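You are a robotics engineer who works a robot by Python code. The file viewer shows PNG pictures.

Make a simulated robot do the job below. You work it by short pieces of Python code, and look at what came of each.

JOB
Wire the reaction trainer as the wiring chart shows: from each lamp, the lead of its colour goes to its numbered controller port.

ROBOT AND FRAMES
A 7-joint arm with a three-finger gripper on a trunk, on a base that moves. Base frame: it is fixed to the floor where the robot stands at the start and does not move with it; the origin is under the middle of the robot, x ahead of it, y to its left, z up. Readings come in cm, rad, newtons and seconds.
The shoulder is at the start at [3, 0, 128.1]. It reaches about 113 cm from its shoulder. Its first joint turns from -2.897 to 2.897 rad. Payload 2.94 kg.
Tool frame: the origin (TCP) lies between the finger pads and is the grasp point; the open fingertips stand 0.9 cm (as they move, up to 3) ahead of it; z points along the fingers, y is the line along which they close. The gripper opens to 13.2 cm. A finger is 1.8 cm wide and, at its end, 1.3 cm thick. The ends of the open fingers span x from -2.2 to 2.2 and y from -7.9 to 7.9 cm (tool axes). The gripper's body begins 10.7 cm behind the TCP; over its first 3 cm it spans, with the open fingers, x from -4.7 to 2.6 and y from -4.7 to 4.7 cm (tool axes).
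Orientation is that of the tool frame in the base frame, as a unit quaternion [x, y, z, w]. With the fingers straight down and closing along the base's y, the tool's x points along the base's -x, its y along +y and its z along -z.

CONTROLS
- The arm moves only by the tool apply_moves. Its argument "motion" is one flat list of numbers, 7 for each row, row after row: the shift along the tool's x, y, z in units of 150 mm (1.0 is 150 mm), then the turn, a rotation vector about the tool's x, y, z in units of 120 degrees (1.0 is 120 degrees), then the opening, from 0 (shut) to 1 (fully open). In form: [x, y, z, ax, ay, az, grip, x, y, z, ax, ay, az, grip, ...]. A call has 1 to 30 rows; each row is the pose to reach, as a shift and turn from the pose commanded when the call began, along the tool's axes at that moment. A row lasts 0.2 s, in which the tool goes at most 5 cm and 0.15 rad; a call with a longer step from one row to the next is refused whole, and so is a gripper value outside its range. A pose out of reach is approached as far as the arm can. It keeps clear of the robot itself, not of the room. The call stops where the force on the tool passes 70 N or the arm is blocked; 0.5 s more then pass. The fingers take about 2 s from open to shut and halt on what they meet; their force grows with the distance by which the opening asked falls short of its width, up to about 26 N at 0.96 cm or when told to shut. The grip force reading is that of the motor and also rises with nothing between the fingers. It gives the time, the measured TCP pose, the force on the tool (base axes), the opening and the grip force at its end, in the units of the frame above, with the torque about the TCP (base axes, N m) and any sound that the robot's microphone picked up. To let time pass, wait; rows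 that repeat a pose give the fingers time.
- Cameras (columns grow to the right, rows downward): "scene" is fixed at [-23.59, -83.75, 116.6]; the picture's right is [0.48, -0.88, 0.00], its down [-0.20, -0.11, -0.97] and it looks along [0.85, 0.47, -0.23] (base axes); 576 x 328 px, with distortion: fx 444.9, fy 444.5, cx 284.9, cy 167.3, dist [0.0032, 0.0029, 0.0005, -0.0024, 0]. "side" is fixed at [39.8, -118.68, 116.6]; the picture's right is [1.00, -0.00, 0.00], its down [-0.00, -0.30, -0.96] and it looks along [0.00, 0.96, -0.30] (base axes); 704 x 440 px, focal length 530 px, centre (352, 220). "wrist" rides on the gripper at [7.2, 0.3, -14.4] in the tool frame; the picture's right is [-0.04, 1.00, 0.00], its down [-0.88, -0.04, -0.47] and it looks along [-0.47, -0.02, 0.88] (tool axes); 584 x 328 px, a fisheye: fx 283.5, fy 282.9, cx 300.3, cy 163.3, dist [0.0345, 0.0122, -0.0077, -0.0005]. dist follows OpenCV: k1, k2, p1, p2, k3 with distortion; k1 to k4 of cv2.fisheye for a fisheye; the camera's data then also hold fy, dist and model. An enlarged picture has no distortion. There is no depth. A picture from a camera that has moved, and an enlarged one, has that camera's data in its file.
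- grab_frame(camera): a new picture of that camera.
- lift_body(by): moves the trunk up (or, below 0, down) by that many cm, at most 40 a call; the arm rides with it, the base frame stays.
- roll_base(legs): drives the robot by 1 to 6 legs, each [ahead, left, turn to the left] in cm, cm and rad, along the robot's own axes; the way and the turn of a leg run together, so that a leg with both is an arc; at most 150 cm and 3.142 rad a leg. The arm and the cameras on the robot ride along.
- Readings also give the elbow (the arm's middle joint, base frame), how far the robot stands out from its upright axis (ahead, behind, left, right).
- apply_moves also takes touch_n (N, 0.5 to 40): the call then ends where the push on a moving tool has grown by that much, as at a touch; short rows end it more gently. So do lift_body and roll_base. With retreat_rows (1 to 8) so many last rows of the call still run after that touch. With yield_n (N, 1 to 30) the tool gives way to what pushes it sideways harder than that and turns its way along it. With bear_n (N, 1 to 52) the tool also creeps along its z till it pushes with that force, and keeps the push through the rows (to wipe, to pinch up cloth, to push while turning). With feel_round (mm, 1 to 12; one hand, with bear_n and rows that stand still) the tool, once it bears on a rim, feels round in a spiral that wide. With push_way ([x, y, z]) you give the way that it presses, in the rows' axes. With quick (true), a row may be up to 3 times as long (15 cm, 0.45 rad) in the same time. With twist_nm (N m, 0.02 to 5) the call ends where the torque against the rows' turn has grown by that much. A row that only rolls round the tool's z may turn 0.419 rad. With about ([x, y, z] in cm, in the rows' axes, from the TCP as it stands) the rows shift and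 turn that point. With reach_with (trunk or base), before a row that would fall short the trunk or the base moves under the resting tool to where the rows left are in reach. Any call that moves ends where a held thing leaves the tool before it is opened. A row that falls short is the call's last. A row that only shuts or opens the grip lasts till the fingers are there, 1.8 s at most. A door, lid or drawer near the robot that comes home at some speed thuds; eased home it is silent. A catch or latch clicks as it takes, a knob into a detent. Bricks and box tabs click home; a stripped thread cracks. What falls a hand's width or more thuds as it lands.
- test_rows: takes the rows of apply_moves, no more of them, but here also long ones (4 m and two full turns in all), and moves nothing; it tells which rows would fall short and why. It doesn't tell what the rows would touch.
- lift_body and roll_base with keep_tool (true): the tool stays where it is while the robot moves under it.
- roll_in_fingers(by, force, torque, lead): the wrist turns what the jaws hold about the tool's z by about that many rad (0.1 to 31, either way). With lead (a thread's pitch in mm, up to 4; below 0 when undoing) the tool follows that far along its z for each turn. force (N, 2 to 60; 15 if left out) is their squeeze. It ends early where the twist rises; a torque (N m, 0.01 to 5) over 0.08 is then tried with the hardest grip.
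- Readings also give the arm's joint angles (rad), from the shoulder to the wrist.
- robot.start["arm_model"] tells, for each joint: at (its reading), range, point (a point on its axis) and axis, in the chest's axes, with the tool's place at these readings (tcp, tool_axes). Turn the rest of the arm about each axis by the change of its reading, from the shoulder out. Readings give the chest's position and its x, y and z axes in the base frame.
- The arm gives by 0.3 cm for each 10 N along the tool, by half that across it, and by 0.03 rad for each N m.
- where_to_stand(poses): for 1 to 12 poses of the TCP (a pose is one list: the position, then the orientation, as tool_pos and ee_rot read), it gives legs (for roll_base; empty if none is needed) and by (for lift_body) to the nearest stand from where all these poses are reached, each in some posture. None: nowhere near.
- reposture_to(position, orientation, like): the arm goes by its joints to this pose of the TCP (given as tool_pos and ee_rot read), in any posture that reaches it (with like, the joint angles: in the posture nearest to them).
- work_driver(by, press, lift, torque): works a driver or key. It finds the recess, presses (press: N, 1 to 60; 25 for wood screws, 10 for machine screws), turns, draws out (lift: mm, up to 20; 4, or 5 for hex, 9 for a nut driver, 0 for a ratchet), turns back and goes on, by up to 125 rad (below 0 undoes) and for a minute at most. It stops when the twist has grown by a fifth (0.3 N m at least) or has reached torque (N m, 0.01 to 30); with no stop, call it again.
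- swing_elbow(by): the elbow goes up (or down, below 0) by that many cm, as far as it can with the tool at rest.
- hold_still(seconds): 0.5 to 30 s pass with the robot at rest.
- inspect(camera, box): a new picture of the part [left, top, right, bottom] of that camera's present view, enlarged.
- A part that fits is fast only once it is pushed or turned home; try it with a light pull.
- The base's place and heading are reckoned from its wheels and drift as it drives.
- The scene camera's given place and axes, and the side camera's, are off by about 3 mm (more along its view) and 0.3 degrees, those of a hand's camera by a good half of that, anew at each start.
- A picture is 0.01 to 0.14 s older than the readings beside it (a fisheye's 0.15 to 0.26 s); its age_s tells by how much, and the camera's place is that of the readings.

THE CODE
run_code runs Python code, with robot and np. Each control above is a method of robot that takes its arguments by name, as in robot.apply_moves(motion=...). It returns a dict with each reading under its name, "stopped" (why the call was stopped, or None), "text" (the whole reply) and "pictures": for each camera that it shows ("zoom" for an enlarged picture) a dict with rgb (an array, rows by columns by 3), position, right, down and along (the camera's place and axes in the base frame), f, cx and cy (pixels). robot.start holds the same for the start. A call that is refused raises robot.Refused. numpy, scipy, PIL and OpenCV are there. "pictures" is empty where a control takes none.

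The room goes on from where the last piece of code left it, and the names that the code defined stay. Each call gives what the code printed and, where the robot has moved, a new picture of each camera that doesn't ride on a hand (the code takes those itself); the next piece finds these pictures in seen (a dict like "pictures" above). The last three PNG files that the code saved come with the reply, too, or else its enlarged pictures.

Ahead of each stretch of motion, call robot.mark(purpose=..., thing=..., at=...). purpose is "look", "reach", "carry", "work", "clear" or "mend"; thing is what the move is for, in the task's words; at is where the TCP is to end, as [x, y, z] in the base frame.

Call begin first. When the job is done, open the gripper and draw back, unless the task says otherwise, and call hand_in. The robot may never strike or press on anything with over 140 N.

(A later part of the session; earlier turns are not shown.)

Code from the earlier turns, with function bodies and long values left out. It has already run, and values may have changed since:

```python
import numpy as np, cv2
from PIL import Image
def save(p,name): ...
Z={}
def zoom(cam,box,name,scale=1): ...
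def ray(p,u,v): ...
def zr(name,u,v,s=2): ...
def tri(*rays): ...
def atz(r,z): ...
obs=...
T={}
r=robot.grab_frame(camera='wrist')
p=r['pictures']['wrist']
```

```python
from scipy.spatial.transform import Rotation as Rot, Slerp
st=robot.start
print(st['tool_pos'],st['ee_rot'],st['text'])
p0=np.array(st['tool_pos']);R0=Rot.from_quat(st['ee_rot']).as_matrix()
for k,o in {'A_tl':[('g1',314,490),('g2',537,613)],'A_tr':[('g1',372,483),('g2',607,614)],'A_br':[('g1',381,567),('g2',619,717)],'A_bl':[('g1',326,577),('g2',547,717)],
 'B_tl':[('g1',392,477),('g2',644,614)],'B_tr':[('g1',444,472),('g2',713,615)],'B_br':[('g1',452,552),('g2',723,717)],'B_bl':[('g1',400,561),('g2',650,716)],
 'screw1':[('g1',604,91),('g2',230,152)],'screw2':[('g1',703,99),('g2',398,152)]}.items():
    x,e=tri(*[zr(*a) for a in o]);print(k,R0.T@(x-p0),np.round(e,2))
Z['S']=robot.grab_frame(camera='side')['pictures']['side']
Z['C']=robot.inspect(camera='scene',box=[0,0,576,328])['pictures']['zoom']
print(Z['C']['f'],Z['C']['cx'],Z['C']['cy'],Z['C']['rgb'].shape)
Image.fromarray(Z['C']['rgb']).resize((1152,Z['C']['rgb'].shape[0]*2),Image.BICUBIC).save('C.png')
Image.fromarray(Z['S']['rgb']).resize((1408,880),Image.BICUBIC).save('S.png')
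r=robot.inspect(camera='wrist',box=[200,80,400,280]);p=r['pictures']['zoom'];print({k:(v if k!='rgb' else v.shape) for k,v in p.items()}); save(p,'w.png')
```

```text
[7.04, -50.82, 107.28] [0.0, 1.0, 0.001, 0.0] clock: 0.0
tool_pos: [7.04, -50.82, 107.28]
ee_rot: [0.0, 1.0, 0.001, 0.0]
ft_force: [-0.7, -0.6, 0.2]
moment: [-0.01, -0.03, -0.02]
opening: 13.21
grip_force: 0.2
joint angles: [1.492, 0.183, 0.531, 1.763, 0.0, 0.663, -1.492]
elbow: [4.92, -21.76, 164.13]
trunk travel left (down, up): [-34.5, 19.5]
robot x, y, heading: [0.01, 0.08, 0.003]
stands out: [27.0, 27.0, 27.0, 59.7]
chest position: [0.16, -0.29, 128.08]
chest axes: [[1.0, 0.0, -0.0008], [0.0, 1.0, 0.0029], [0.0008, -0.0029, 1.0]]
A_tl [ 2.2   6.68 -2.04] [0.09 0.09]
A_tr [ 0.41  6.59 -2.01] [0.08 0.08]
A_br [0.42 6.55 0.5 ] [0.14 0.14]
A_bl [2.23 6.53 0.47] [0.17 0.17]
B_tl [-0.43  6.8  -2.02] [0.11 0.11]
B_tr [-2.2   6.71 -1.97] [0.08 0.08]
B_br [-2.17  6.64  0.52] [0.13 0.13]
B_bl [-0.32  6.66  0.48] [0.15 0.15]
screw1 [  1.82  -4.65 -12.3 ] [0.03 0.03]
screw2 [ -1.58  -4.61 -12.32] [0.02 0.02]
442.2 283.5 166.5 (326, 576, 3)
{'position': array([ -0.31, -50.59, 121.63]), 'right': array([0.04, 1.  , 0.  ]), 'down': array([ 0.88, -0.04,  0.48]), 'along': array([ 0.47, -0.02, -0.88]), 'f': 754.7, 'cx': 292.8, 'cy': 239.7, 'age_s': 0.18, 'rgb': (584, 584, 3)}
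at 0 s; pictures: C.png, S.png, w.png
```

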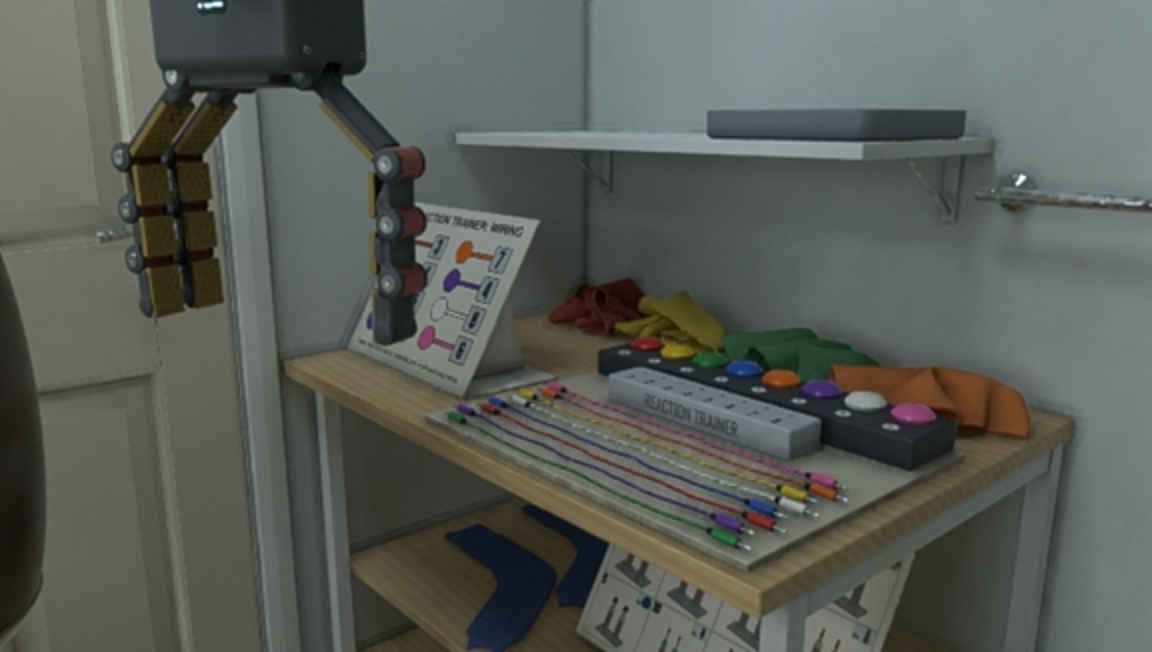

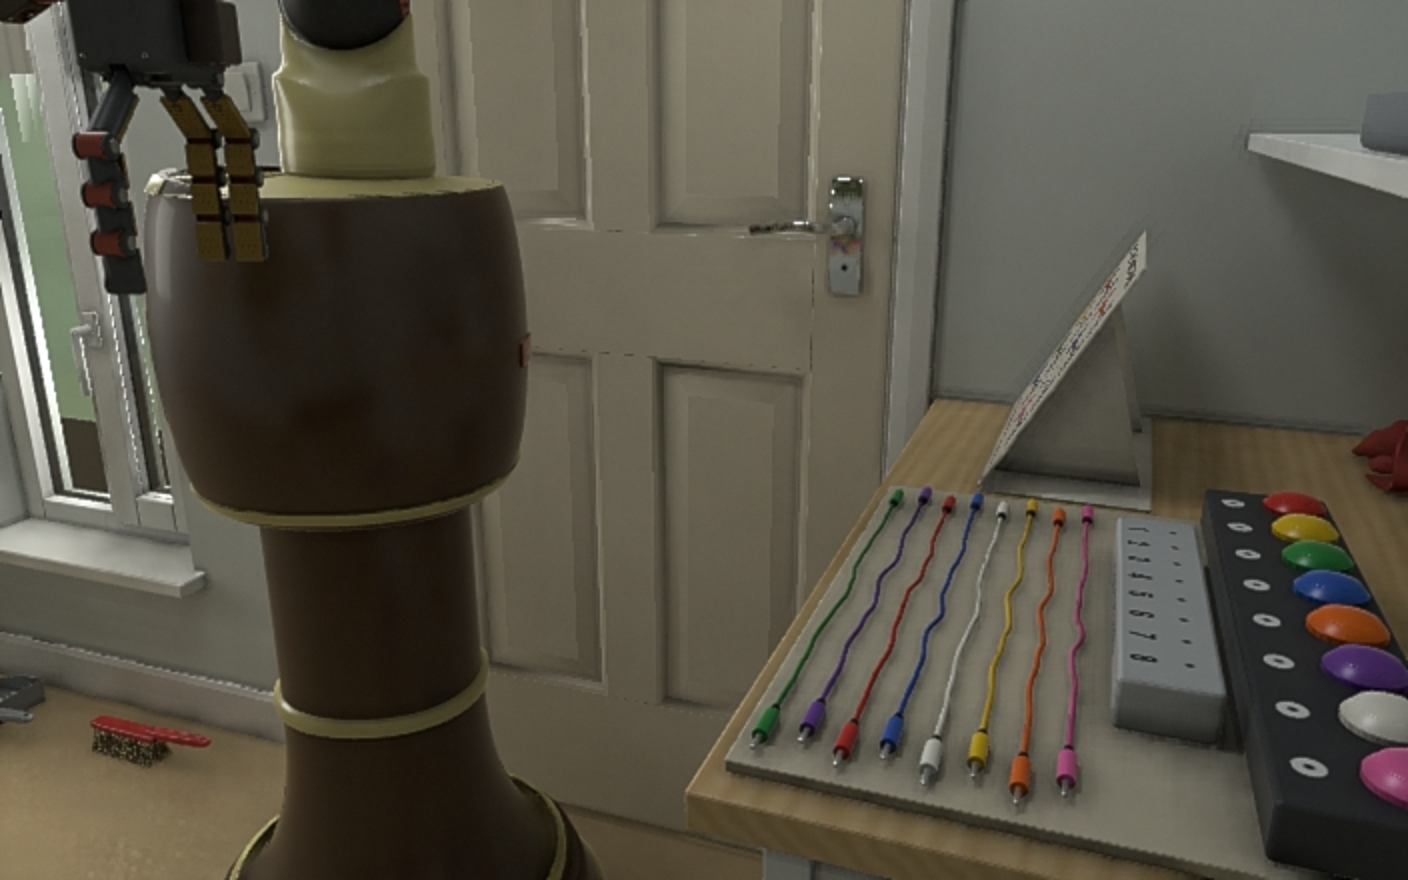

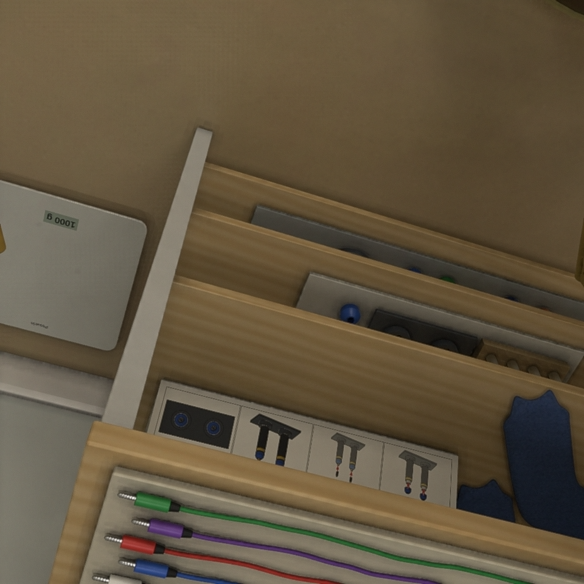

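```python
for k,o in {'shelfFL':[('C',456,133),('S',1248,134)],'charttop':[('C',540,220),('S',1146,268)],'tableFR':[('C',762,592),('S',686,793)],'tableFL':[('C',285,360),('S',935,400)],'matFR':[('C',749,563),('S',725,759)],
 'ctrlFR':[('c4',200,436),('s5',42,370)],'ctrlBR':[('c4',386,368),('s5',548,452)]}.items():
    x,e=tri(*[zr(*a) for a in o]);T[k]=x;print(k,x,np.round(e,2))
vv=T['L_red']-T['L_pink'];ang=np.arctan2(vv[1],vv[0])-np.pi/2;print(np.degrees(ang))
RB=Rot.from_euler('z',ang).as_matrix();U,V=RB[:,0],RB[:,1];O=np.array([*(T['P4']+T['P5'])[:2]/2,0])
def toB(x): return RB.T@(np.array(x)-O)
def fromB(x): return RB@np.array(x,float)+O
for k,x in T.items(): print(k,toB(x))
print('robot',toB([0,0,0]))
# plug dims from the scene zoom
for nm,(u,v) in {'tip':(392,548),'face':(312,514),'back':(165,454),'boot':(122,430)}.items():
    o,d=zr('c1',u,v);u0=toB(T['nf_green'])[0];ob=toB(o);db=RB.T@d;print(nm,ob+db*(u0-ob[0])/db[0])
o,d=zr('s1',177,358);dist=(T['nf_green']-o)@Z['s1']['along'];print('px per cm',2*Z['s1']['f']/dist)
o,d=zr('s3',774,597);dist=(T['nf_orange']-o)@Z['s1']['along'];print('px per cm',2*Z['s1']['f']/dist)
```

```text
shelfFL [102.1    6.8  114.53] [0.35 0.35]
charttop [ 80.01 -22.65 103.43] [0.32 0.32]
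tableFR [ 39.05 -67.07  80.18] [0.48 0.48]
tableFL [70.98 17.84 80.42] [0.53 0.53]
matFR [ 41.28 -65.26  81.17] [0.49 0.49]
ctrlFR [ 65.   -61.96  84.46] [0.46 0.46]
ctrlBR [ 70.53 -63.91  84.41] [0.44 0.44]
-20.617509093458807
L_red [ 5.17 20.45 84.72]
L_yellow [ 5.18 14.64 84.71]
L_green [ 5.18  8.83 84.68]
L_blue [ 5.16  2.97 84.67]
L_orange [ 5.17 -2.84 84.65]
L_purple [ 5.17 -8.68 84.63]
L_white [  5.17 -14.5   84.6 ]
L_pink [  5.17 -20.33  84.58]
P1 [ 0.   11.25 84.72]
P2 [-0.    8.03 84.71]
P3 [-0.01  4.81 84.71]
P4 [ 0.    1.62 84.68]
P5 [-0.   -1.62 84.67]
P6 [-0.02 -4.84 84.67]
P7 [-0.01 -8.05 84.65]
P8 [ -0.02 -11.25  84.63]
nt_green [-23.7  -24.45  81.58]
nt_purple [-21.23 -22.82  81.58]
nt_red [-18.77 -24.39  81.56]
nt_blue [-16.37 -22.76  81.55]
nt_white [-13.83 -24.36  81.53]
nt_yellow [-11.35 -22.69  81.51]
nt_orange [ -8.87 -24.28  81.49]
nt_pink [ -6.46 -22.65  81.49]
nf_green [-23.72 -23.15  81.59]
nf_purple [-21.25 -21.52  81.57]
nf_red [-18.78 -23.09  81.56]
nf_blue [-16.39 -21.47  81.56]
nf_white [-13.84 -23.05  81.53]
nf_yellow [-11.35 -21.41  81.51]
nf_orange [ -8.88 -22.98  81.5 ]
nf_pink [ -6.48 -21.36  81.49]
fb_green [-23.65  17.57  81.65]
fb_purple [-21.17  19.19  81.68]
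fb_red [-18.7   17.61  81.65]
fb_blue [-16.32  19.26  81.65]
fb_white [-13.78  17.67  81.65]
fb_yellow [-11.31  19.29  81.62]
fb_orange [-8.83 17.74 81.61]
fb_pink [-6.43 19.34 81.63]
ft_green [-23.63  22.16  81.66]
ft_pink [-6.44 24.   81.62]
matFL [-24.99  24.66  81.09]
chartfoot [-16.91  28.29  80.68]
chartbase [-0.69 28.08 80.45]
shelfFL [  6.45  63.46 114.53]
charttop [ -3.84  28.12 103.43]
tableFR [-26.54 -27.89  80.18]
tableFL [-26.55  62.83  80.42]
matFR [-25.09 -25.4   81.17]
ctrlFR [ -4.05 -13.96  84.46]
ctrlBR [  1.81 -13.84  84.41]
robot [-86.71  21.14   0.  ]
tip [-23.72 -24.34  81.97]
face [-23.72 -22.93  81.95]
back [-23.72 -20.24  81.87]
boot [-23.72 -19.43  81.94]
px per cm 101.26197197175888
px per cm 109.57459163863588
at 0 s; pictures: none, as the robot has not moved
```

```python
from scipy.optimize import least_squares
am=robot.start['arm_model'];Q0=np.array(am['at']);RNG=np.array(am['range']);PT=np.array(am['point']);AX=np.array(am['axis']);AX/=np.linalg.norm(AX,axis=1)[:,None]
TCP0=np.array(am['tcp']);RT0=Rot.from_matrix(np.array(am['tool_axes']).T).as_matrix()
def fk(q,ch,Rch=np.eye(3),all=False):
    R=np.eye(3);t=np.zeros(3);pts=[];axs=[]
    for i in range(7):
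        pts.append(Rch@(R@PT[i]+t)+ch);axs.append(Rch@R@AX[i])
        Ri=Rot.from_rotvec(AX[i]*(q[i]-Q0[i])).as_matrix();t=R@(PT[i]-Ri@PT[i])+t;R=R@Ri
    p=Rch@(R@TCP0+t)+ch;Rt=Rch@R@RT0
    return (p,Rt,np.array(pts),np.array(axs)) if all else (p,Rt)
def ik(p,R,q0,ch,Rch=np.eye(3),w=0.3):
    def f(q):
        a,b=fk(q,ch,Rch);return np.r_[a-p,30*Rot.from_matrix(b@R.T).as_rotvec(),w*(q-q0)*0.1]
    s=least_squares(f,np.clip(q0,RNG[:,0]+1e-3,RNG[:,1]-1e-3),bounds=(RNG[:,0],RNG[:,1]))
    return s.x,np.linalg.norm(s.fun[:6])
UP=np.array([0,0,1.])
def hdir(deg): return RB@np.array([np.cos(np.radians(deg)),np.sin(np.radians(deg)),0])
def Rpick(pin_deg,th=5):
    a=hdir(pin_deg);t=np.radians(th);z=-UP*np.cos(t)+a*np.sin(t);x=-a*np.cos(t)-UP*np.sin(t);return np.c_[x,np.cross(z,x),z]
def Rins(yaw,th=5):
    h=hdir(yaw);t=np.radians(th);z=h*np.cos(t)-UP*np.sin(t);x=UP*np.cos(t)+h*np.sin(t);return np.c_[x,np.cross(z,x),z]
for dx,chz in [(13,128),(13,115)]:
  ch=np.array([dx,-0.3,chz]);print('stand',toB(ch))
  for nm,pb,pin in [('n green',(-23.7,-21,84),-90),('f green',(-23.7,19,84),90),('n pink',(-6.5,-19,84),-90),('f pink',(-6.5,21,84),90)]:
    q,e=ik(fromB(pb),Rpick(pin),np.array([.5,.6,.5,1.2,0,.7,-np.sign(pin)*1.5]),ch);print(nm,q,round(e,2))
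  for nm,pb,yaw in [('Lred',(2.7,20.4,87),10),('Lgreen',(2.7,8.8,87),0),('Lpink',(2.7,-20,87),0),('P1',(-2.5,11.2,87),0),('P8',(-2.5,-11.2,87),0)]:
    for q0 in ([.5,.6,.6,1.4,2.4,.9,.5],[.5,.6,.6,1.4,-2.4,.9,-.5],[.5,.6,.6,1.4,-.5,-.9,-2.6],[.5,.6,.6,1.4,.5,-.9,2.6]):
        q,e=ik(fromB(pb),Rins(yaw),np.array(q0),ch)
        if e<0.1:print(nm,q,round(e,2))
```

```text
stand [-74.43  25.44 128.  ]
n green [ 1.12  0.85  0.56  1.13 -0.12  0.54  0.92] 0.0
f green [ 0.57  0.46  0.9   1.47  0.27  0.34 -2.03] 0.0
n pink [ 0.95  1.22  0.29  0.73 -0.1   0.85  1.04] 0.0
f pink [ 0.48  0.83  0.59  1.13  0.15  0.61 -1.82] 0.0
Lred [0.58 1.04 0.79 1.18 2.74 1.36 0.05] 0.0
Lred [ 0.58  0.82  1.38  0.61 -0.43 -1.18 -3.  ] 0.0
Lgreen [0.72 1.07 0.76 1.15 2.77 1.33 0.06] 0.0
Lgreen [ 0.72  0.85  1.35  0.58 -0.39 -1.14 -3.  ] 0.0
Lpink [1.13 1.39 0.42 0.81 2.26 1.13 0.4 ] 0.0
Lpink [ 1.13  1.39  0.42  0.82 -0.88 -1.13 -2.75] 0.0
P1 [0.71 0.99 0.85 1.25 2.79 1.44 0.02] 0.0
P8 [1.09 1.16 0.65 1.04 2.37 1.27 0.2 ] 0.0
P8 [ 1.09  1.17  0.65  1.04 -0.77 -1.27 -2.94] 0.0
stand [-74.43  25.44 115.  ]
n green [ 1.12  0.63  0.53  1.24 -0.1   0.68  0.89] 0.0
f green [ 0.57  0.26  0.73  1.68  0.18  0.5  -1.94] 0.0
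n pink [ 0.95  1.    0.31  0.84 -0.09  0.96  1.03] 0.0
f pink [ 0.48  0.62  0.55  1.25  0.13  0.75 -1.79] 0.0
Lred [0.58 0.71 0.82 1.41 2.73 1.3  0.08] 0.0
Lred [ 0.58  0.5   1.24  1.07 -0.43 -1.18 -3.  ] 0.0
Lgreen [0.72 0.74 0.79 1.38 2.77 1.27 0.09] 0.0
Lgreen [ 0.72  0.53  1.22  1.03 -0.39 -1.14 -3.  ] 0.0
Lpink [1.13 1.05 0.52 1.03 2.25 1.11 0.42] 0.0
Lpink [ 1.13  1.05  0.51  1.03 -0.89 -1.11 -2.72] 0.0
P1 [0.71 0.66 0.87 1.49 2.79 1.37 0.05] 0.0
P1 [ 0.71  0.28  1.58  0.91 -0.39 -1.14 -3.  ] 0.0
P8 [1.09 0.84 0.7  1.26 2.36 1.23 0.24] 0.0
P8 [ 1.09  0.84  0.7   1.26 -0.78 -1.23 -2.9 ] 0.0
at 0 s; pictures: none, as the robot has not moved
```

```python
def fray(p,u,v,s=1):
    K=np.array([[p['f'],0,p['cx']],[0,p['fy'],p['cy']],[0,0,1]])
    xy=cv2.fisheye.undistortPoints(np.array([[[(u+.5)/s-.5,(v+.5)/s-.5]]],float),K,np.array(p['dist'],float))[0,0]
    d=p['right']*xy[0]+p['down']*xy[1]+p['along'];return np.array(p['position'],float),d/np.linalg.norm(d)
pw=robot.grab_frame(camera='wrist')['pictures']['wrist']
for nm,(u,v,z) in {'yoga end':(335,145,8),'scale corner':(490,310,3),'leg':(533,243,0),'bench foot':(250,280,4),'bench top':(120,20,45),'bench top2':(128,385,45),'base edge':(720,60,8)}.items():
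    print(nm,toB(atz(fray(pw,u,v,2),z)))
ch=np.array([9.7,-27.5,128.]);print(toB(ch))
for nm,pb,pin in [('n green',(-23.7,-21,84),-90),('f green',(-23.7,19,84),90),('n pink',(-6.5,-19,84),-90),('f pink',(-6.5,21,84),90)]:
    q,e=ik(fromB(pb),Rpick(pin),np.array([.5,.6,.5,1.2,0,.7,-np.sign(pin)*1.5]),ch);print(nm,q,round(e,2))
for nm,pb,yaw,sg in [('Lred',(5.17,20.4,87),0,-1),('Lgreen',(5.17,8.8,87),-8,-1),('Lblue',(5.17,3,87),-25,-1),('Lpink',(5.17,-20,87),0,1),('P1',(0,11.2,87),22,1),('P2',(0,8,87),19,1),('P5',(0,-1.6,87),11,1),('P8',(0,-11.2,87),-22,-1)]:
    R=Rins(yaw);q,e=ik(fromB(pb)-2.5*R[:,2],R,np.array([.5,.6,.6,1.4,2.6*sg,1.2,.2*sg]),ch);print(nm,q,round(e,2))
```

```text
yoga end [-35.08 -74.23   8.  ]
scale corner [ -4.53 -32.68   3.  ]
leg [-22.71 -27.3    0.  ]
bench foot [  5.92 -95.42   4.  ]
bench top [ -58.49 -101.92   45.  ]
bench top2 [  14.16 -103.49   45.  ]
base edge [-74.1   -3.54   8.  ]
[-67.94  -1.18 128.  ]
n green [ 0.78  0.41  0.93  1.55 -0.36  0.23  1.49] 0.0
f green [-0.02  0.37  0.98  1.55  0.38  0.23 -1.57] 0.0
n pink [ 0.64  0.73  0.66  1.25 -0.18  0.49  1.45] 0.0
f pink [ 0.05  0.74  0.65  1.24  0.18  0.49 -1.43] 0.0
Lred [-0.1   1.02  0.79  1.28 -2.68  1.44 -0.02] 0.0
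Lgreen [ 0.06  0.99  0.83  1.32 -2.7   1.48  0.  ] 0.0
Lblue [ 0.03  1.03  0.78  1.28 -2.37  1.44 -0.04] 0.0
Lpink [0.81 1.02 0.79 1.28 2.69 1.44 0.02] 0.0
P1 [ 0.35  0.95  0.91  1.4   2.76  1.58 -0.04] 0.0
P2 [ 0.4   0.94  0.91  1.4   2.77  1.59 -0.04] 0.0
P5 [ 0.56  0.94  0.92  1.41  2.76  1.6  -0.04] 0.0
P8 [ 0.37  0.95  0.91  1.4  -2.77  1.58  0.04] 0.0
at 0 s; pictures: none, as the robot has not moved
```

```python
LAST={}
def upd(r,show=True):
    LAST.clear();LAST.update(r)
    if show:
        print('t',r['clock'],'stop',r['stopped'],'tcpB',toB(r['tool_pos']),'F_B',RB.T@np.array(r['ft_force']),'M',RB.T@np.array(r['moment']),'open',r['opening'],'gf',r['grip_force'],'q',np.array(r['joint angles']))
        known=('clock','tool_pos','ee_rot','ft_force','moment','opening','grip_force','joint angles','elbow','trunk travel','robot x','stands out','chest')
        for l in r['text'].split('\n'):
            if l.strip() and not l.startswith(known):print('  >>',l)
    return r
def pose(): return np.array(LAST['tool_pos'],float),Rot.from_quat(LAST['ee_rot']).as_matrix()
robot.mark(purpose='reach',thing='green lead',at=[16.7,-78.1,107.3])
r=upd(robot.roll_base(legs=[[9.7,-27.3,0]]));print(r['text'])
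robot.mark(purpose='reach',thing='green lead',at=[16.7,-78.1,97.3])
r=upd(robot.lift_body(by=-10));print(r['text'])
zoom('scene',[165,90,285,205],'a',2)
```

```text
t 2.1 stop None tcpB [-43.56 -45.53 107.49] F_B [ 0.82 -0.76 -0.6 ] M [-0.01  0.01 -0.01] open 13.21 gf 0.2 q [ 1.49  0.18  0.53  1.77 -0.    0.66 -1.49]
clock: 2.1
tool_pos: [16.91, -77.6, 107.49]
ee_rot: [-0.001, 1.0, 0.0, 0.0]
ft_force: [0.5, -1.0, -0.6]
moment: [-0.01, 0.01, -0.01]
opening: 13.21
grip_force: 0.2
joint angles: [1.494, 0.176, 0.531, 1.77, -0.002, 0.663, -1.492]
elbow: [14.51, -48.8, 164.25]
trunk travel left (down, up): [-34.5, 19.5]
robot x, y, heading: [9.87, -27.11, 0.001]
stands out: [27.0, 27.5, 27.1, 59.3]
chest position: [9.93, -27.34, 128.06]
chest axes: [[1.0, 0.0011, -0.0005], [-0.0011, 1.0, 0.0015], [0.0005, -0.0015, 1.0]]
t 3.9 stop None tcpB [-43.54 -45.72  97.44] F_B [ 0.34  0.23 -0.1 ] M [-0.01  0.01 -0.03] open 13.21 gf 0.0 q [ 1.49  0.18  0.54  1.76 -0.    0.67 -1.49]
clock: 3.9
tool_pos: [16.86, -77.78, 97.44]
ee_rot: [-0.001, 1.0, 0.001, 0.0]
ft_force: [0.4, 0.1, -0.1]
moment: [-0.01, 0.01, -0.03]
opening: 13.21
grip_force: 0.0
joint angles: [1.492, 0.178, 0.536, 1.759, -0.002, 0.667, -1.491]
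elbow: [14.65, -48.62, 154.4]
trunk travel left (down, up): [-24.5, 29.5]
robot x, y, heading: [9.86, -27.07, 0.001]
stands out: [27.0, 27.5, 27.0, 59.5]
chest position: [9.92, -27.4, 118.03]
chest axes: [[1.0, 0.0011, -0.0008], [-0.0011, 1.0, 0.0025], [0.0008, -0.0025, 1.0]]
a (326, 576, 3) 1261.9 457.3 219.3
at 4 s; pictures: scene, side, a.png
```

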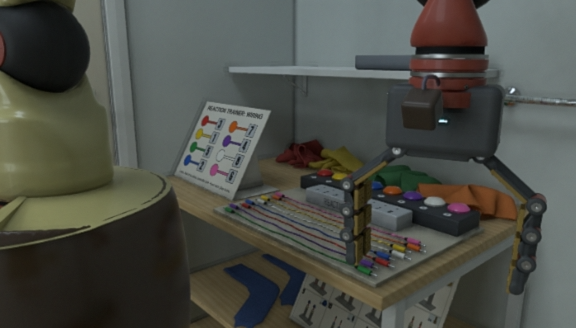

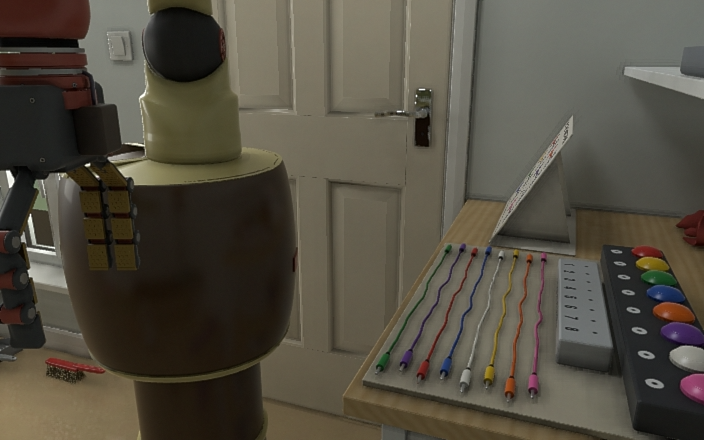

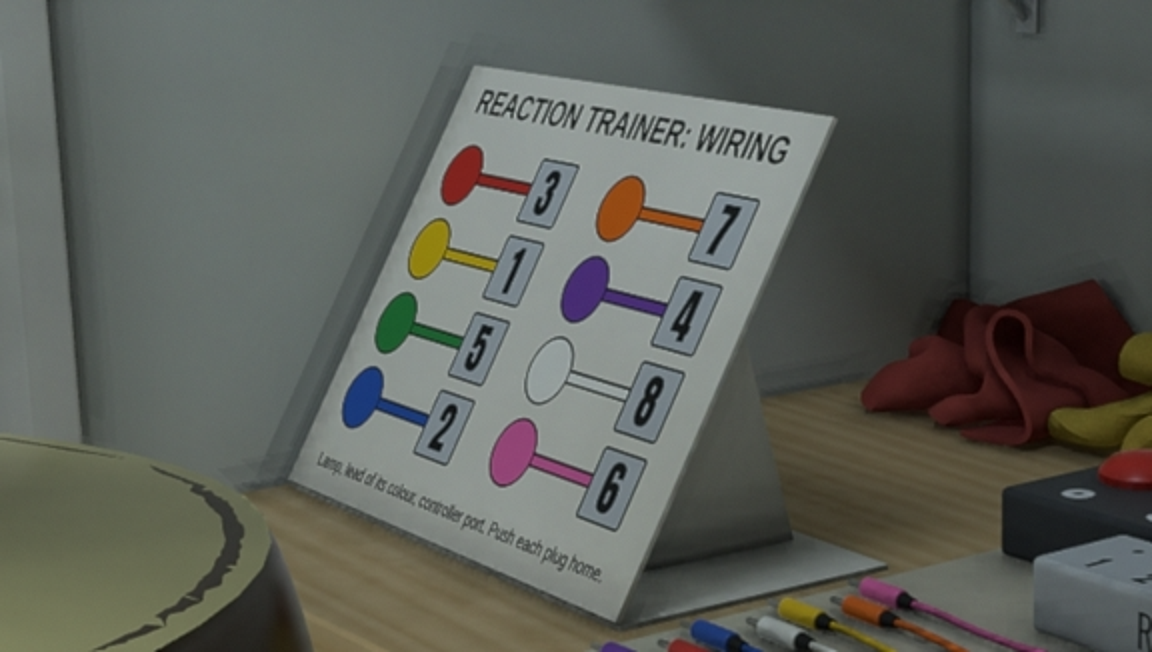

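```python
from scipy.interpolate import PchipInterpolator, CubicSpline
from scipy.ndimage import gaussian_filter1d
GRIP=[1.0]
def plan(wps,v=4.0,w=0.13,grip=None,gfrac=(0,1),smooth=0.06,nmin=2,start=None,ease=True):
    """wps: list of (p,R); returns list of (p,R,g) with rounded corners and eased speed"""
    p0,R0=start if start is not None else pose()
    P=[p0]+[np.array(a[0],float) for a in wps];Rs=[R0]+[a[1] for a in wps]
    rot=Rot.from_matrix(np.array(Rs))
    seg=[max(np.linalg.norm(P[i+1]-P[i])/v,(rot[i+1]*rot[i].inv()).magnitude()/w,1e-3) for i in range(len(wps))]
    s=np.r_[0,np.cumsum(seg)];N=400;t=np.linspace(0,s[-1],N)
    Pd=np.array([np.interp(t,s,[p[k] for p in P]) for k in range(3)]).T
    Qd=Slerp(s,rot)(np.clip(t,0,s[-1])).as_quat()
    for i in range(1,N):
        if Qd[i]@Qd[i-1]<0:Qd[i]*=-1
    if len(wps)>1 and smooth>0:
        def sm(A):
            B=np.r_[2*A[0]-A[:0:-1],A,2*A[-1]-A[-2::-1]];return gaussian_filter1d(B,smooth*N,axis=0)[N-1:2*N-1]
        Pd=sm(Pd);Qd=sm(Qd)
    Rd=Rot.from_quat(Qd)
    c=np.r_[0,np.cumsum(np.maximum(np.maximum(np.linalg.norm(np.diff(Pd,axis=0),axis=1)/v,(Rd[1:]*Rd[:-1].inv()).magnitude()/w),1e-9))]
    n=max(nmin,int(np.ceil(c[-1]+(2 if ease else 0))))
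    sp=np.array([min(1,(i+1)/3,(n-i)/3) if ease else 1 for i in range(n)]);f=np.cumsum(sp)/sp.sum()
    idx=np.interp(f*c[-1],c,np.arange(N));sl=Slerp(np.arange(N),Rd)
    g0=GRIP[0];g1=g0 if grip is None else grip
    out=[]
    for k,i in enumerate(idx):
        a=np.clip(((k+1)/n-gfrac[0])/max(gfrac[1]-gfrac[0],1e-6),0,1)
        out.append((np.array([np.interp(i,np.arange(N),Pd[:,j]) for j in range(3)]),sl(min(i,N-1)).as_matrix(),g0+(g1-g0)*a))
    return out
def torows(path,start=None):
    p0,R0=start if start is not None else pose();m=[]
    for p,R,g in path: m+=[*(R0.T@(p-p0)/15),*(Rot.from_matrix(R0.T@R).as_rotvec()/np.radians(120)),float(g)]
    return [float(x) for x in m]
def run(path,**kw):
    assert len(path)<=30,len(path)
    r=robot.apply_moves(motion=torows(path),**kw);GRIP[0]=path[-1][2];return upd(r)
def test(path): 
    r=robot.test_rows(motion=torows(path));print('test:',len(path),r['text']);return r
def mark(pu,th,p): robot.mark(purpose=pu,thing=th,at=[float(x) for x in p])
R=Rpick(-90);tgt=fromB([-23.72,-21.0,84.0])-2.9*R[:,2]
path=plan([(tgt+np.array([0,0,6.]),Rot.from_rotvec([0,0,0.15]).as_matrix()@R),(tgt,R)],grip=1.7/13.2,gfrac=(0,0.6))
test(path)
mark('reach','green lead, right plug',tgt)
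run(path)
zoom('side',[335,290,475,420],'a',2)
zoom('scene',[310,200,420,290],'b',2)
r=robot.inspect(camera='wrist',box=[240,90,360,210]);Z['w']=r['pictures']['zoom'];Image.fromarray(Z['w']['rgb']).resize((1168,1168),Image.BICUBIC).save('w.png')
```

```text
test: 17 every row is in reach
t 7.9 stop None tcpB [-23.68 -20.75  86.76] F_B [-0.95  0.82  0.1 ] M [-0.01 -0.03  0.01] open 1.69 gf 0.0 q [ 0.79  0.19  0.74  1.79 -0.23  0.38  1.35]
  >> joints allow a turn about the tool's z of: [1.571, -4.363]
a (440, 704, 3) 1793.1 172.6 -236.9
b (326, 576, 3) 1610.9 -2.7 -118.5
at 8 s; pictures: scene, side, a.png, b.png, w.png
```

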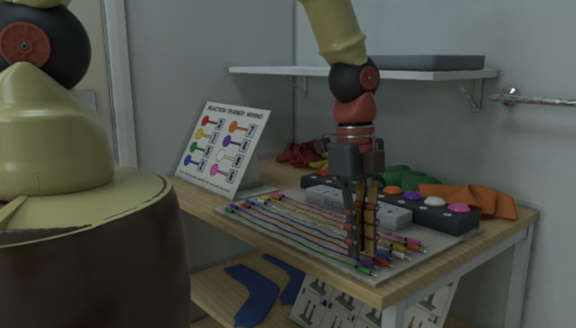

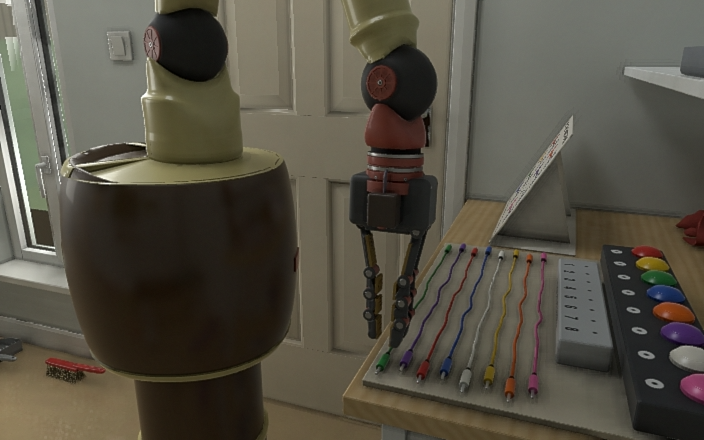

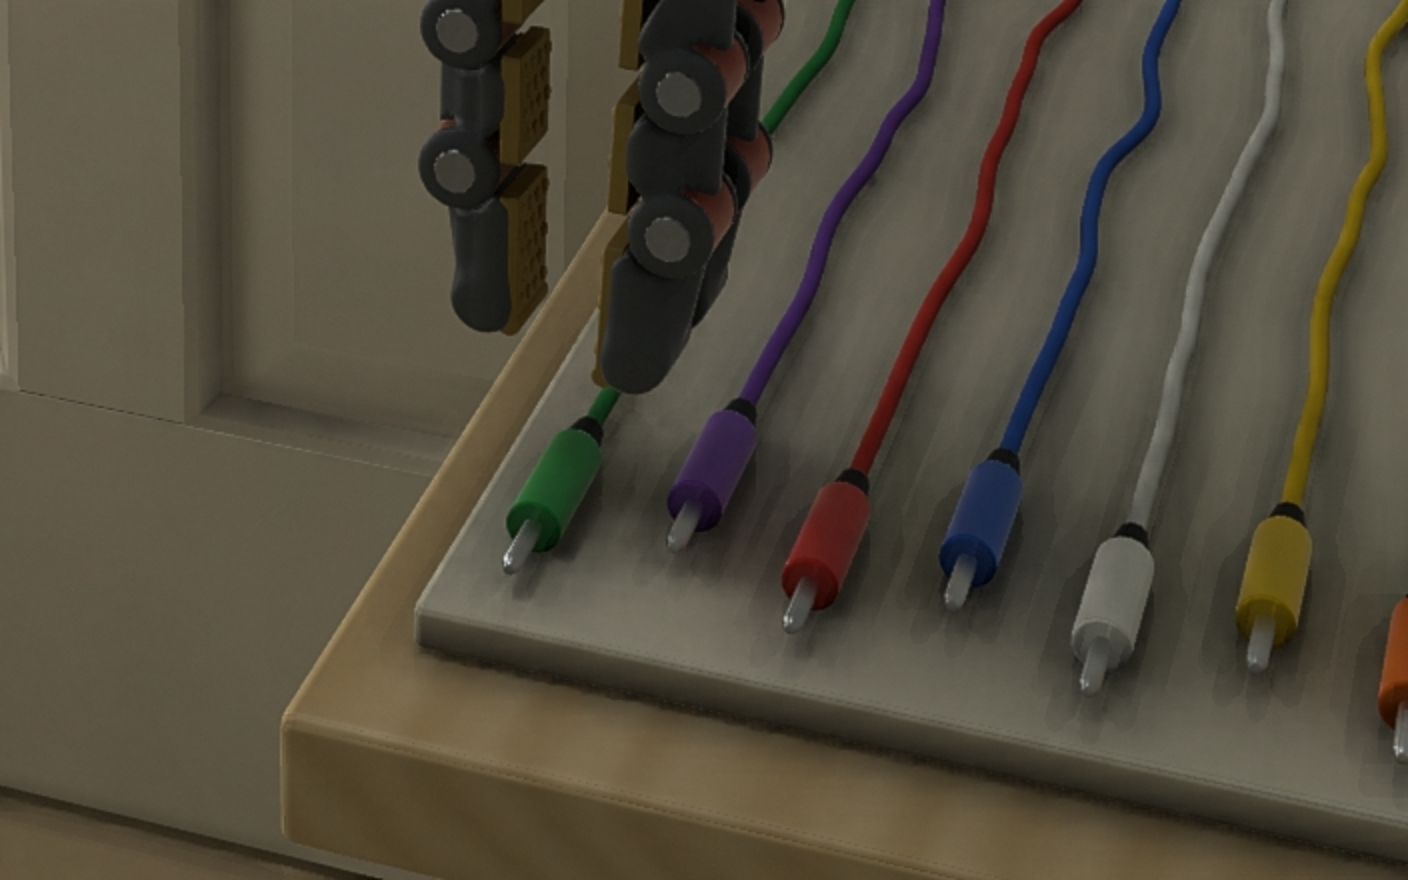

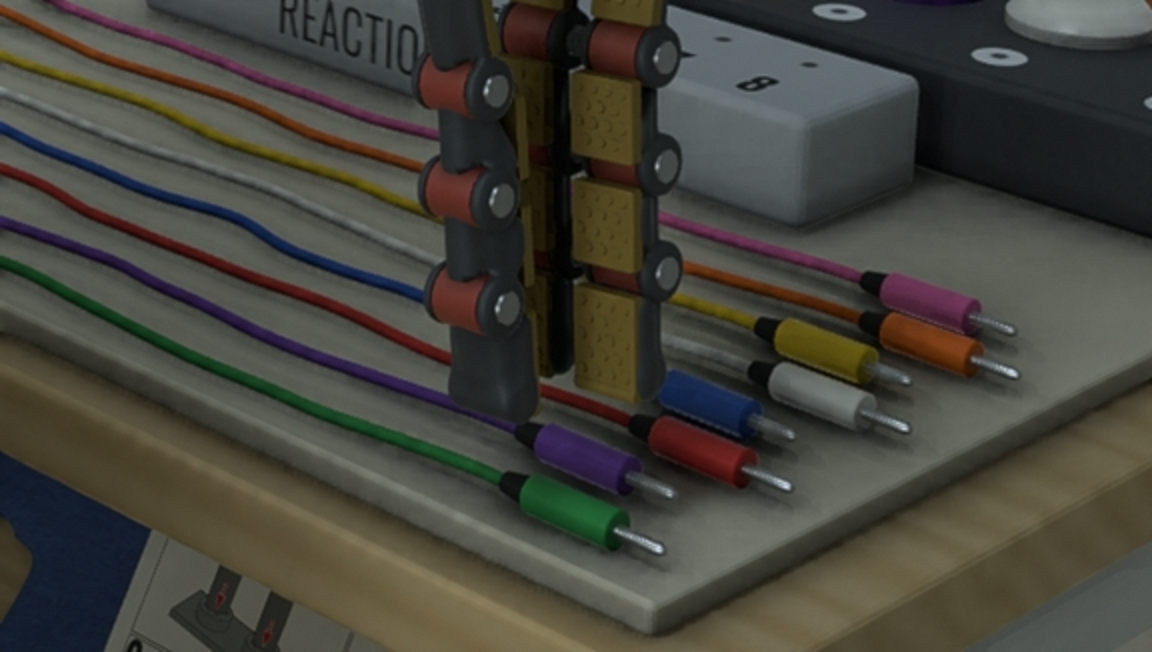

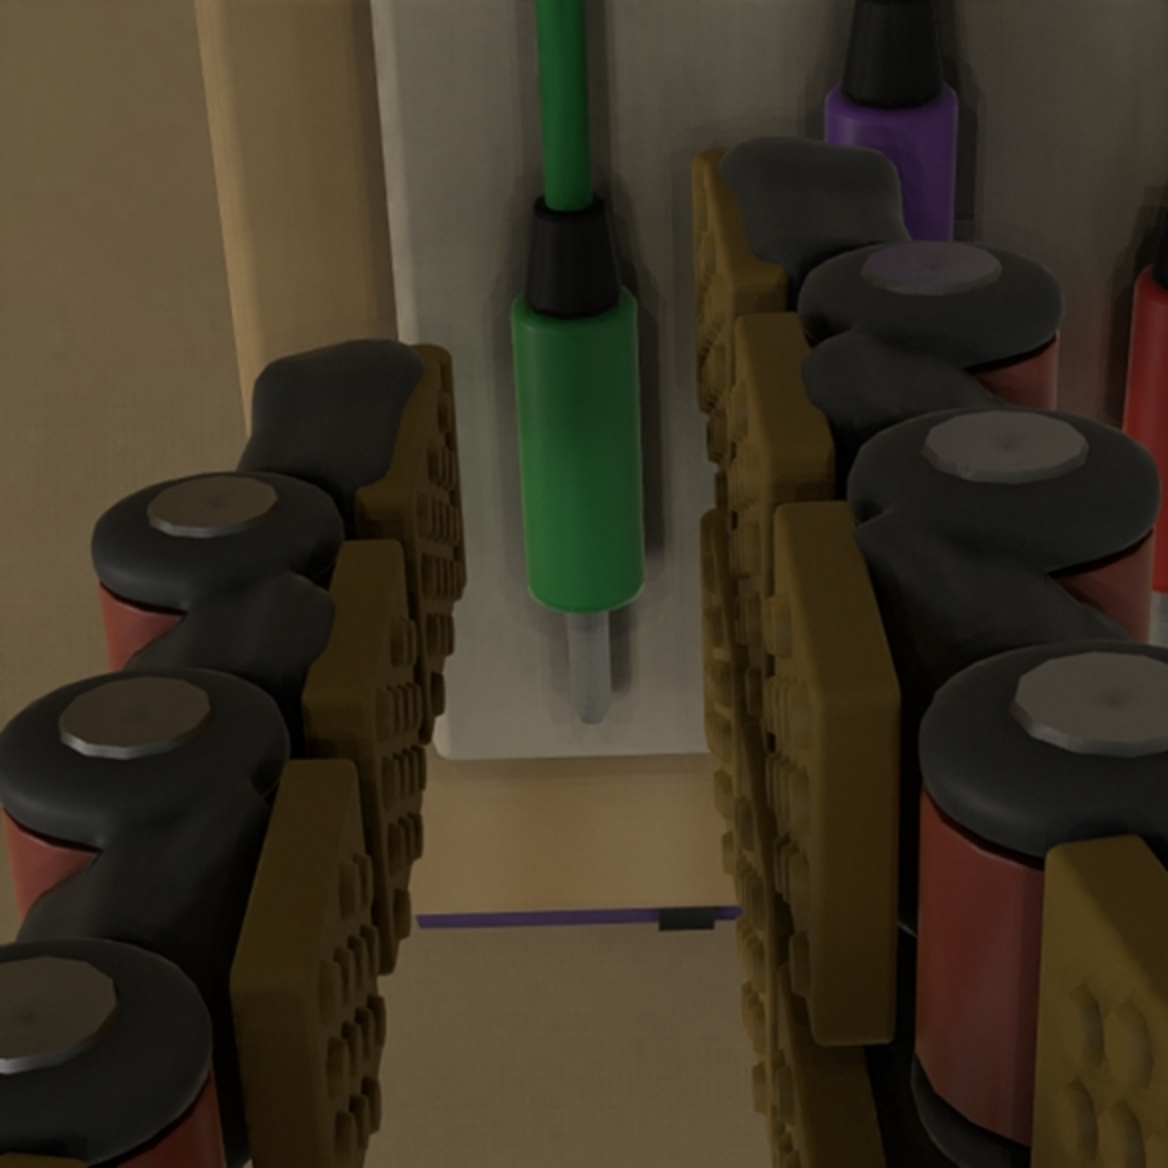

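```python
def wzoom(box,name,s=2):
    r=robot.inspect(camera='wrist',box=box);p=r['pictures']['zoom'];p['tool']=pose();Z[name]=p
    im=Image.fromarray(p['rgb']);im.resize((int(im.width*s),int(im.height*s)),Image.BICUBIC).save(name+'.png');print(name,p['rgb'].shape,p['f'],p['cx'],p['cy']);return p
Z['w']['tool']=pose();Z['w1']=Z['w'];Z['a1']=Z['a'];Z['b1']=Z['b'];POSE1=pose()
wzoom([340,60,540,260],'w1b')
r=robot.grab_frame(camera='wrist');p=r['pictures']['wrist'];Image.fromarray(p['rgb']).resize((1168,656),Image.BICUBIC).save('w.png')
pt,Rt=pose();print(Rt.T@(p['position']-pt),np.round(Rt.T@np.c_[p['right'],p['down'],p['along']],4).tolist())
```

```text
w1b (584, 584, 3) 584.1 -82.4 302.0
[  7.15   0.36 -14.25] [[-0.0429, -0.8788, -0.4753], [0.999, -0.0367, -0.0223], [0.0022, -0.4759, 0.8795]]
at 8 s; pictures: w1b.png, w.png
```

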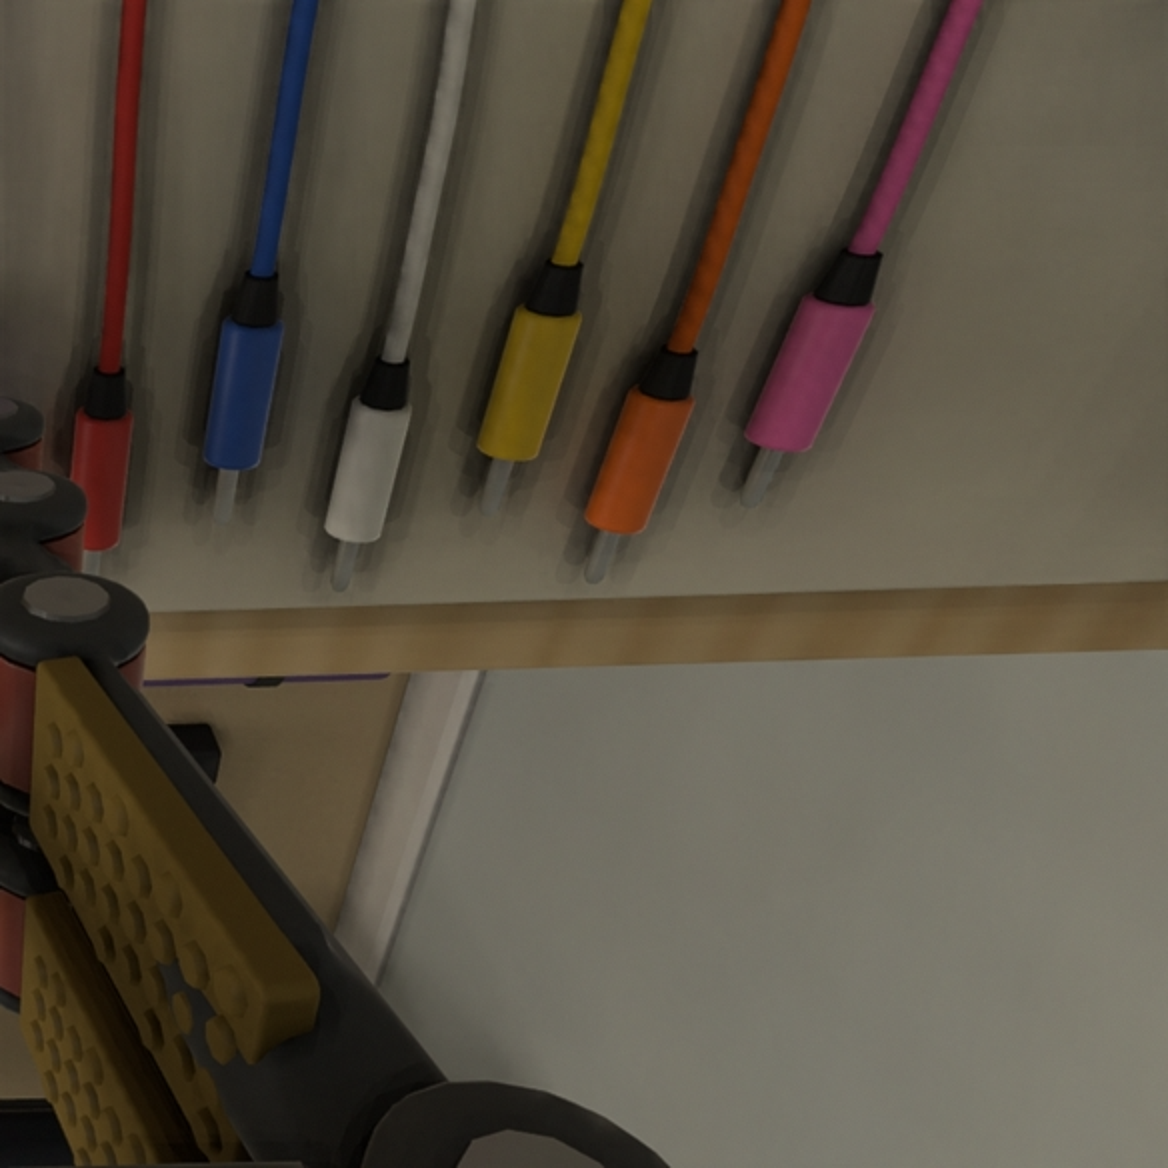

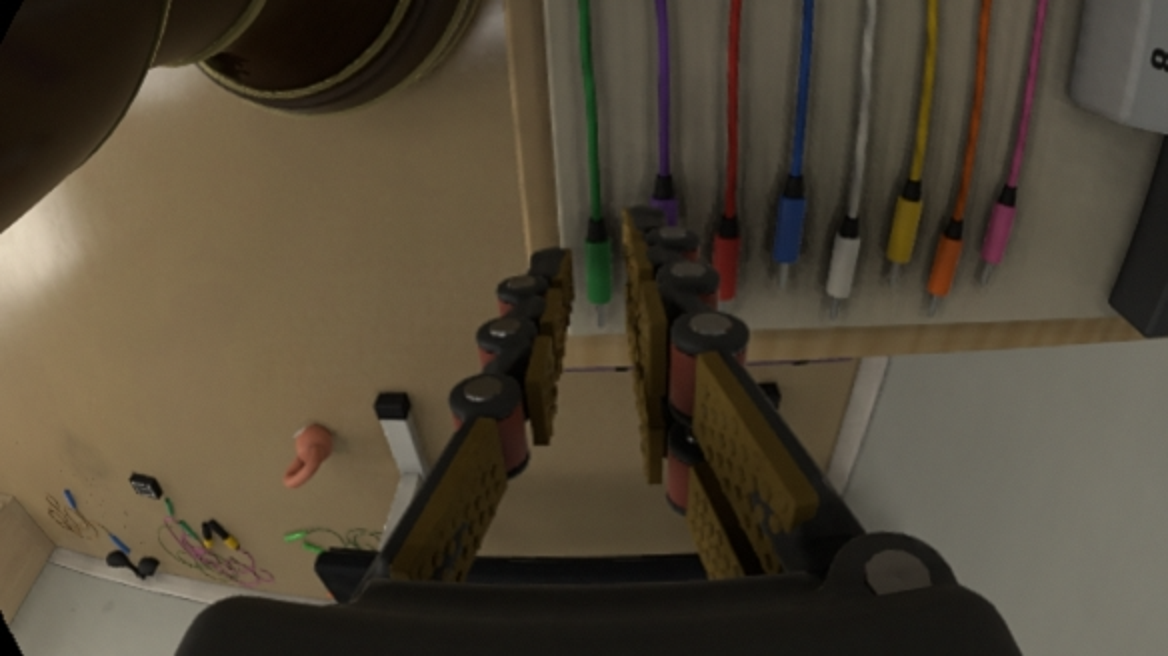

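```python
OBS={k:list(v) for k,v in obs.items()}
OBS['matFR']=[('a1',416,607),('b1',652,610),('w1',440,756)]
OBS['nt_green'].append(('w1',592,712));OBS['nt_blue'].append(('w1b',224,517));OBS['nt_white'].append(('w1b',341,584));OBS['nt_yellow'].append(('w1b',490,509));OBS['nt_orange'].append(('w1b',595,576));OBS['nt_pink'].append(('w1b',752,499))
OBS['nb_green']=[('w1',568,204),('c1',125,431)];OBS['nb_red']=[('w1b',111,371),('c1',336,335)];OBS['nb_blue']=[('w1b',263,275),('c1',351,259)];OBS['nb_white']=[('w1b',394,362),('c1',531,247)]
OBS['nb_yellow']=[('w1b',567,265),('c1',541,178)];OBS['nb_orange']=[('w1b',682,351),('c1',713,167)];OBS['nb_pink']=[('w1b',865,254),('c1',715,101)]
for k in ['chartfoot','chartbase','matFL']:OBS.pop(k)
# tool features: (kind, side of x, knuckle index)
TOBS=[('a1',0,('T',-1,0),456,171),('b1',0,('T',-1,0),506,306),('a1',0,('F',-1,0),667,239),('b1',0,('F',-1,0),666,272),
('a1',0,('T',-1,1),457,30),('b1',0,('T',-1,1),501,197),('a1',0,('F',-1,1),679,93),('b1',0,('F',-1,1),665,163),('b1',0,('T',-1,2),496,90),('b1',0,('F',-1,2),664,56),
('w1',0,('T',1,0),212,504),('w1',0,('T',1,1),136,714),('w1',0,('F',1,0),931,266),('w1',0,('F',1,1),1006,444),('w1',0,('F',1,2),1113,699),('w1b',0,('F',1,2),66,598)]
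STOPS=[dict(pose=POSE1,op=1.69,cam=Z['w1'])]
CAM0={'scene':Z['c1'],'side':Z['s1']}
def camkind(p):
    for k,c in CAM0.items():
        if np.linalg.norm(p['position']-c['position'])<1e-3:return k
    return 'wrist'
def camR(p): return Rot.from_matrix(np.c_[p['right'],p['down'],p['along']]).as_matrix()
CT0=np.array([7.2,0.3,-14.35]);CR0=Rot.from_matrix(POSE1[1].T@camR(Z['w1'])).as_matrix()
def toolfromcam(p):
    R=camR(p)@CR0.T;return p['position']-R@CT0,R
WSTOP={'w1':0,'w1b':0}
def knuck(kind,sx,i,op,g):
    c,d,z0,dz=g[:4];return np.array([sx*(c+(1.3 if kind=='F' else 0)),(1 if kind=='F' else -1)*(op/2+d),z0-dz*i])
def rv(x): return Rot.from_rotvec(x).as_matrix()
def BA(sigstop=(0.05,0.0015)):
    names=list(OBS);ns=len(STOPS)
    X0=np.array([tri(*[zr(*a) for a in OBS[k]])[0] for k in names])
    def unpack(x):
        return dict(scene=x[0:6],side=x[6:12],wrist=x[12:18],odo=x[18:21],g=x[21:25],st=x[25:25+6*ns].reshape(ns,6),zl=x[25+6*ns:27+6*ns],X=x[27+6*ns:].reshape(-1,3))
    def tp(P,i):
        p,R=toolfromcam(STOPS[i]['cam']);return p+P['st'][i,:3],rv(P['st'][i,3:])@R
    def cam(P,name):
        p=Z[name];k=camkind(p)
        if k=='wrist':
            pt,Rt=tp(P,WSTOP[name]);return pt+Rt@(CT0+P['wrist'][:3]),Rt@CR0@rv(P['wrist'][3:])
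        Ro=rv([0,0,P['odo'][2]]);return Ro@(p['position']+P[k][:3])+np.r_[P['odo'][:2],0],Ro@camR(p)@rv(P[k][3:])
    def f(x,verbose=False):
        P=unpack(x);res=[];C={}
        def pr(name,X,u,v,lab):
            if name not in C:C[name]=cam(P,name)
            o,R=C[name];q=R.T@(X-o);p=Z[name];e=np.array([(p['f']*q[0]/q[2]+p['cx']+.5)*2-.5-u,(p['f']*q[1]/q[2]+p['cy']+.5)*2-.5-v])
            if verbose and np.abs(e).max()>3.5:print(lab,name,e)
            return e/2
        for k,X in zip(names,P['X']):
            for a in OBS[k]:res+=list(pr(a[0],X,a[1],a[2],k))
            if k[0] in 'LP':res.append((X[2]-P['zl'][0])/0.01)
            if k[:2] in('nt','nf','nb','fb','ft'):res.append((X[2]-P['zl'][1])/0.02)
        for nm,i,ft,u,v in TOBS:
            pt,Rt=tp(P,i);res+=list(pr(nm,pt+Rt@knuck(*ft,STOPS[i]['op'],P['g']),u,v,ft))
        for k in('scene','side'):res+=list(P[k][:3]/0.35)+list(P[k][3:]/0.005)
        res+=list(P['wrist'][:3]/0.2)+list(P['wrist'][3:]/0.003)+list(P['odo']/[.6,.6,.01])+list((P['st']/np.repeat(sigstop,3)).ravel())
        return np.array(res)
    x0=np.r_[np.zeros(21),[1.1,1.1,0,2.6],np.zeros(6*ns),[84.6,81.6],X0.ravel()]
    s=least_squares(f,x0,loss='soft_l1',f_scale=2,x_scale='jac');f(s.x,True);P=unpack(s.x)
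    with np.printoptions(precision=4):
        for k in('scene','side','wrist','odo','g','st','zl'):print(k,P[k])
    P['pts']=dict(zip(names,P['X']));P['cams']={k:cam(P,n) for k,n in(('scene','c1'),('side','s1'))};P['tp']=[tp(P,i) for i in range(ns)];print('rms',np.sqrt(np.mean(s.fun**2)))
    return P
CAL=BA()
for k,x in CAL['pts'].items():print(k,toB(x))
print('tool',toB(CAL['tp'][0][0]),toB(POSE1[0]))
```

```text
('T', -1, 2) b1 [ 1.62 -3.52]
('T', 1, 0) w1 [-7.43  0.32]
('T', 1, 1) w1 [5.4  1.36]
('F', 1, 0) w1 [10.81 -2.1 ]
('F', 1, 2) w1 [-7.14  1.42]
scene [-0.306  -0.1641 -0.3237 -0.0042  0.0064 -0.0012]
side [ 0.2945  0.1656  0.0717 -0.0043 -0.0005  0.0004]
wrist [ 0.0483 -0.0339 -0.0736  0.0012  0.0087 -0.0007]
odo [-0.0262  0.0042 -0.0028]
g [ 0.9982  1.3019 -0.0427  2.6128]
st [[ 0.0002 -0.      0.0045 -0.0005  0.0005  0.0001]]
zl [84.3672 81.2096]
rms 0.6090821797139012
L_red [ 5.2  19.17 84.37]
L_yellow [ 5.19 13.41 84.37]
L_green [ 5.18  7.66 84.37]
L_blue [ 5.16  1.86 84.37]
L_orange [ 5.15 -3.9  84.37]
L_purple [ 5.13 -9.7  84.37]
L_white [  5.11 -15.48  84.37]
L_pink [  5.09 -21.28  84.37]
P1 [ 0.07 10.15 84.37]
P2 [ 0.06  6.96 84.37]
P3 [ 0.05  3.77 84.37]
P4 [ 0.05  0.6  84.37]
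P5 [ 0.03 -2.61 84.37]
P6 [ 0.01 -5.8  84.37]
P7 [ 0.01 -8.99 84.37]
P8 [ -0.01 -12.18  84.37]
nt_green [-23.61 -24.96  81.2 ]
nt_purple [-21.12 -23.38  81.21]
nt_red [-18.67 -24.98  81.21]
nt_blue [-16.28 -23.36  81.21]
nt_white [-13.75 -24.99  81.2 ]
nt_yellow [-11.28 -23.38  81.2 ]
nt_orange [ -8.81 -24.99  81.2 ]
nt_pink [ -6.42 -23.39  81.2 ]
nf_green [-23.61 -23.67  81.21]
nf_purple [-21.13 -22.08  81.21]
nf_red [-18.68 -23.68  81.21]
nf_blue [-16.29 -22.09  81.21]
nf_white [-13.75 -23.71  81.21]
nf_yellow [-11.27 -22.1   81.21]
nf_orange [ -8.82 -23.7   81.21]
nf_pink [ -6.43 -22.12  81.21]
fb_green [-23.39  16.79  81.2 ]
fb_purple [-20.92  18.38  81.21]
fb_red [-18.46  16.77  81.21]
fb_blue [-16.09  18.38  81.21]
fb_white [-13.57  16.77  81.21]
fb_yellow [-11.12  18.32  81.21]
fb_orange [-8.66 16.75 81.21]
fb_pink [-6.27 18.33 81.22]
ft_green [-23.36  21.33  81.2 ]
ft_pink [-6.27 22.9  81.21]
matFR [-25.01 -25.78  80.58]
nb_green [-23.64 -20.28  81.22]
nb_red [-18.7  -20.28  81.22]
nb_blue [-16.31 -18.7   81.22]
nb_white [-13.79 -20.31  81.22]
nb_yellow [-11.31 -18.72  81.21]
nb_orange [ -8.83 -20.32  81.21]
nb_pink [ -6.41 -18.73  81.21]
tool [-23.62 -20.81  86.67] [-23.68 -20.75  86.76]
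at 8 s; pictures: none, as the robot has not moved
```

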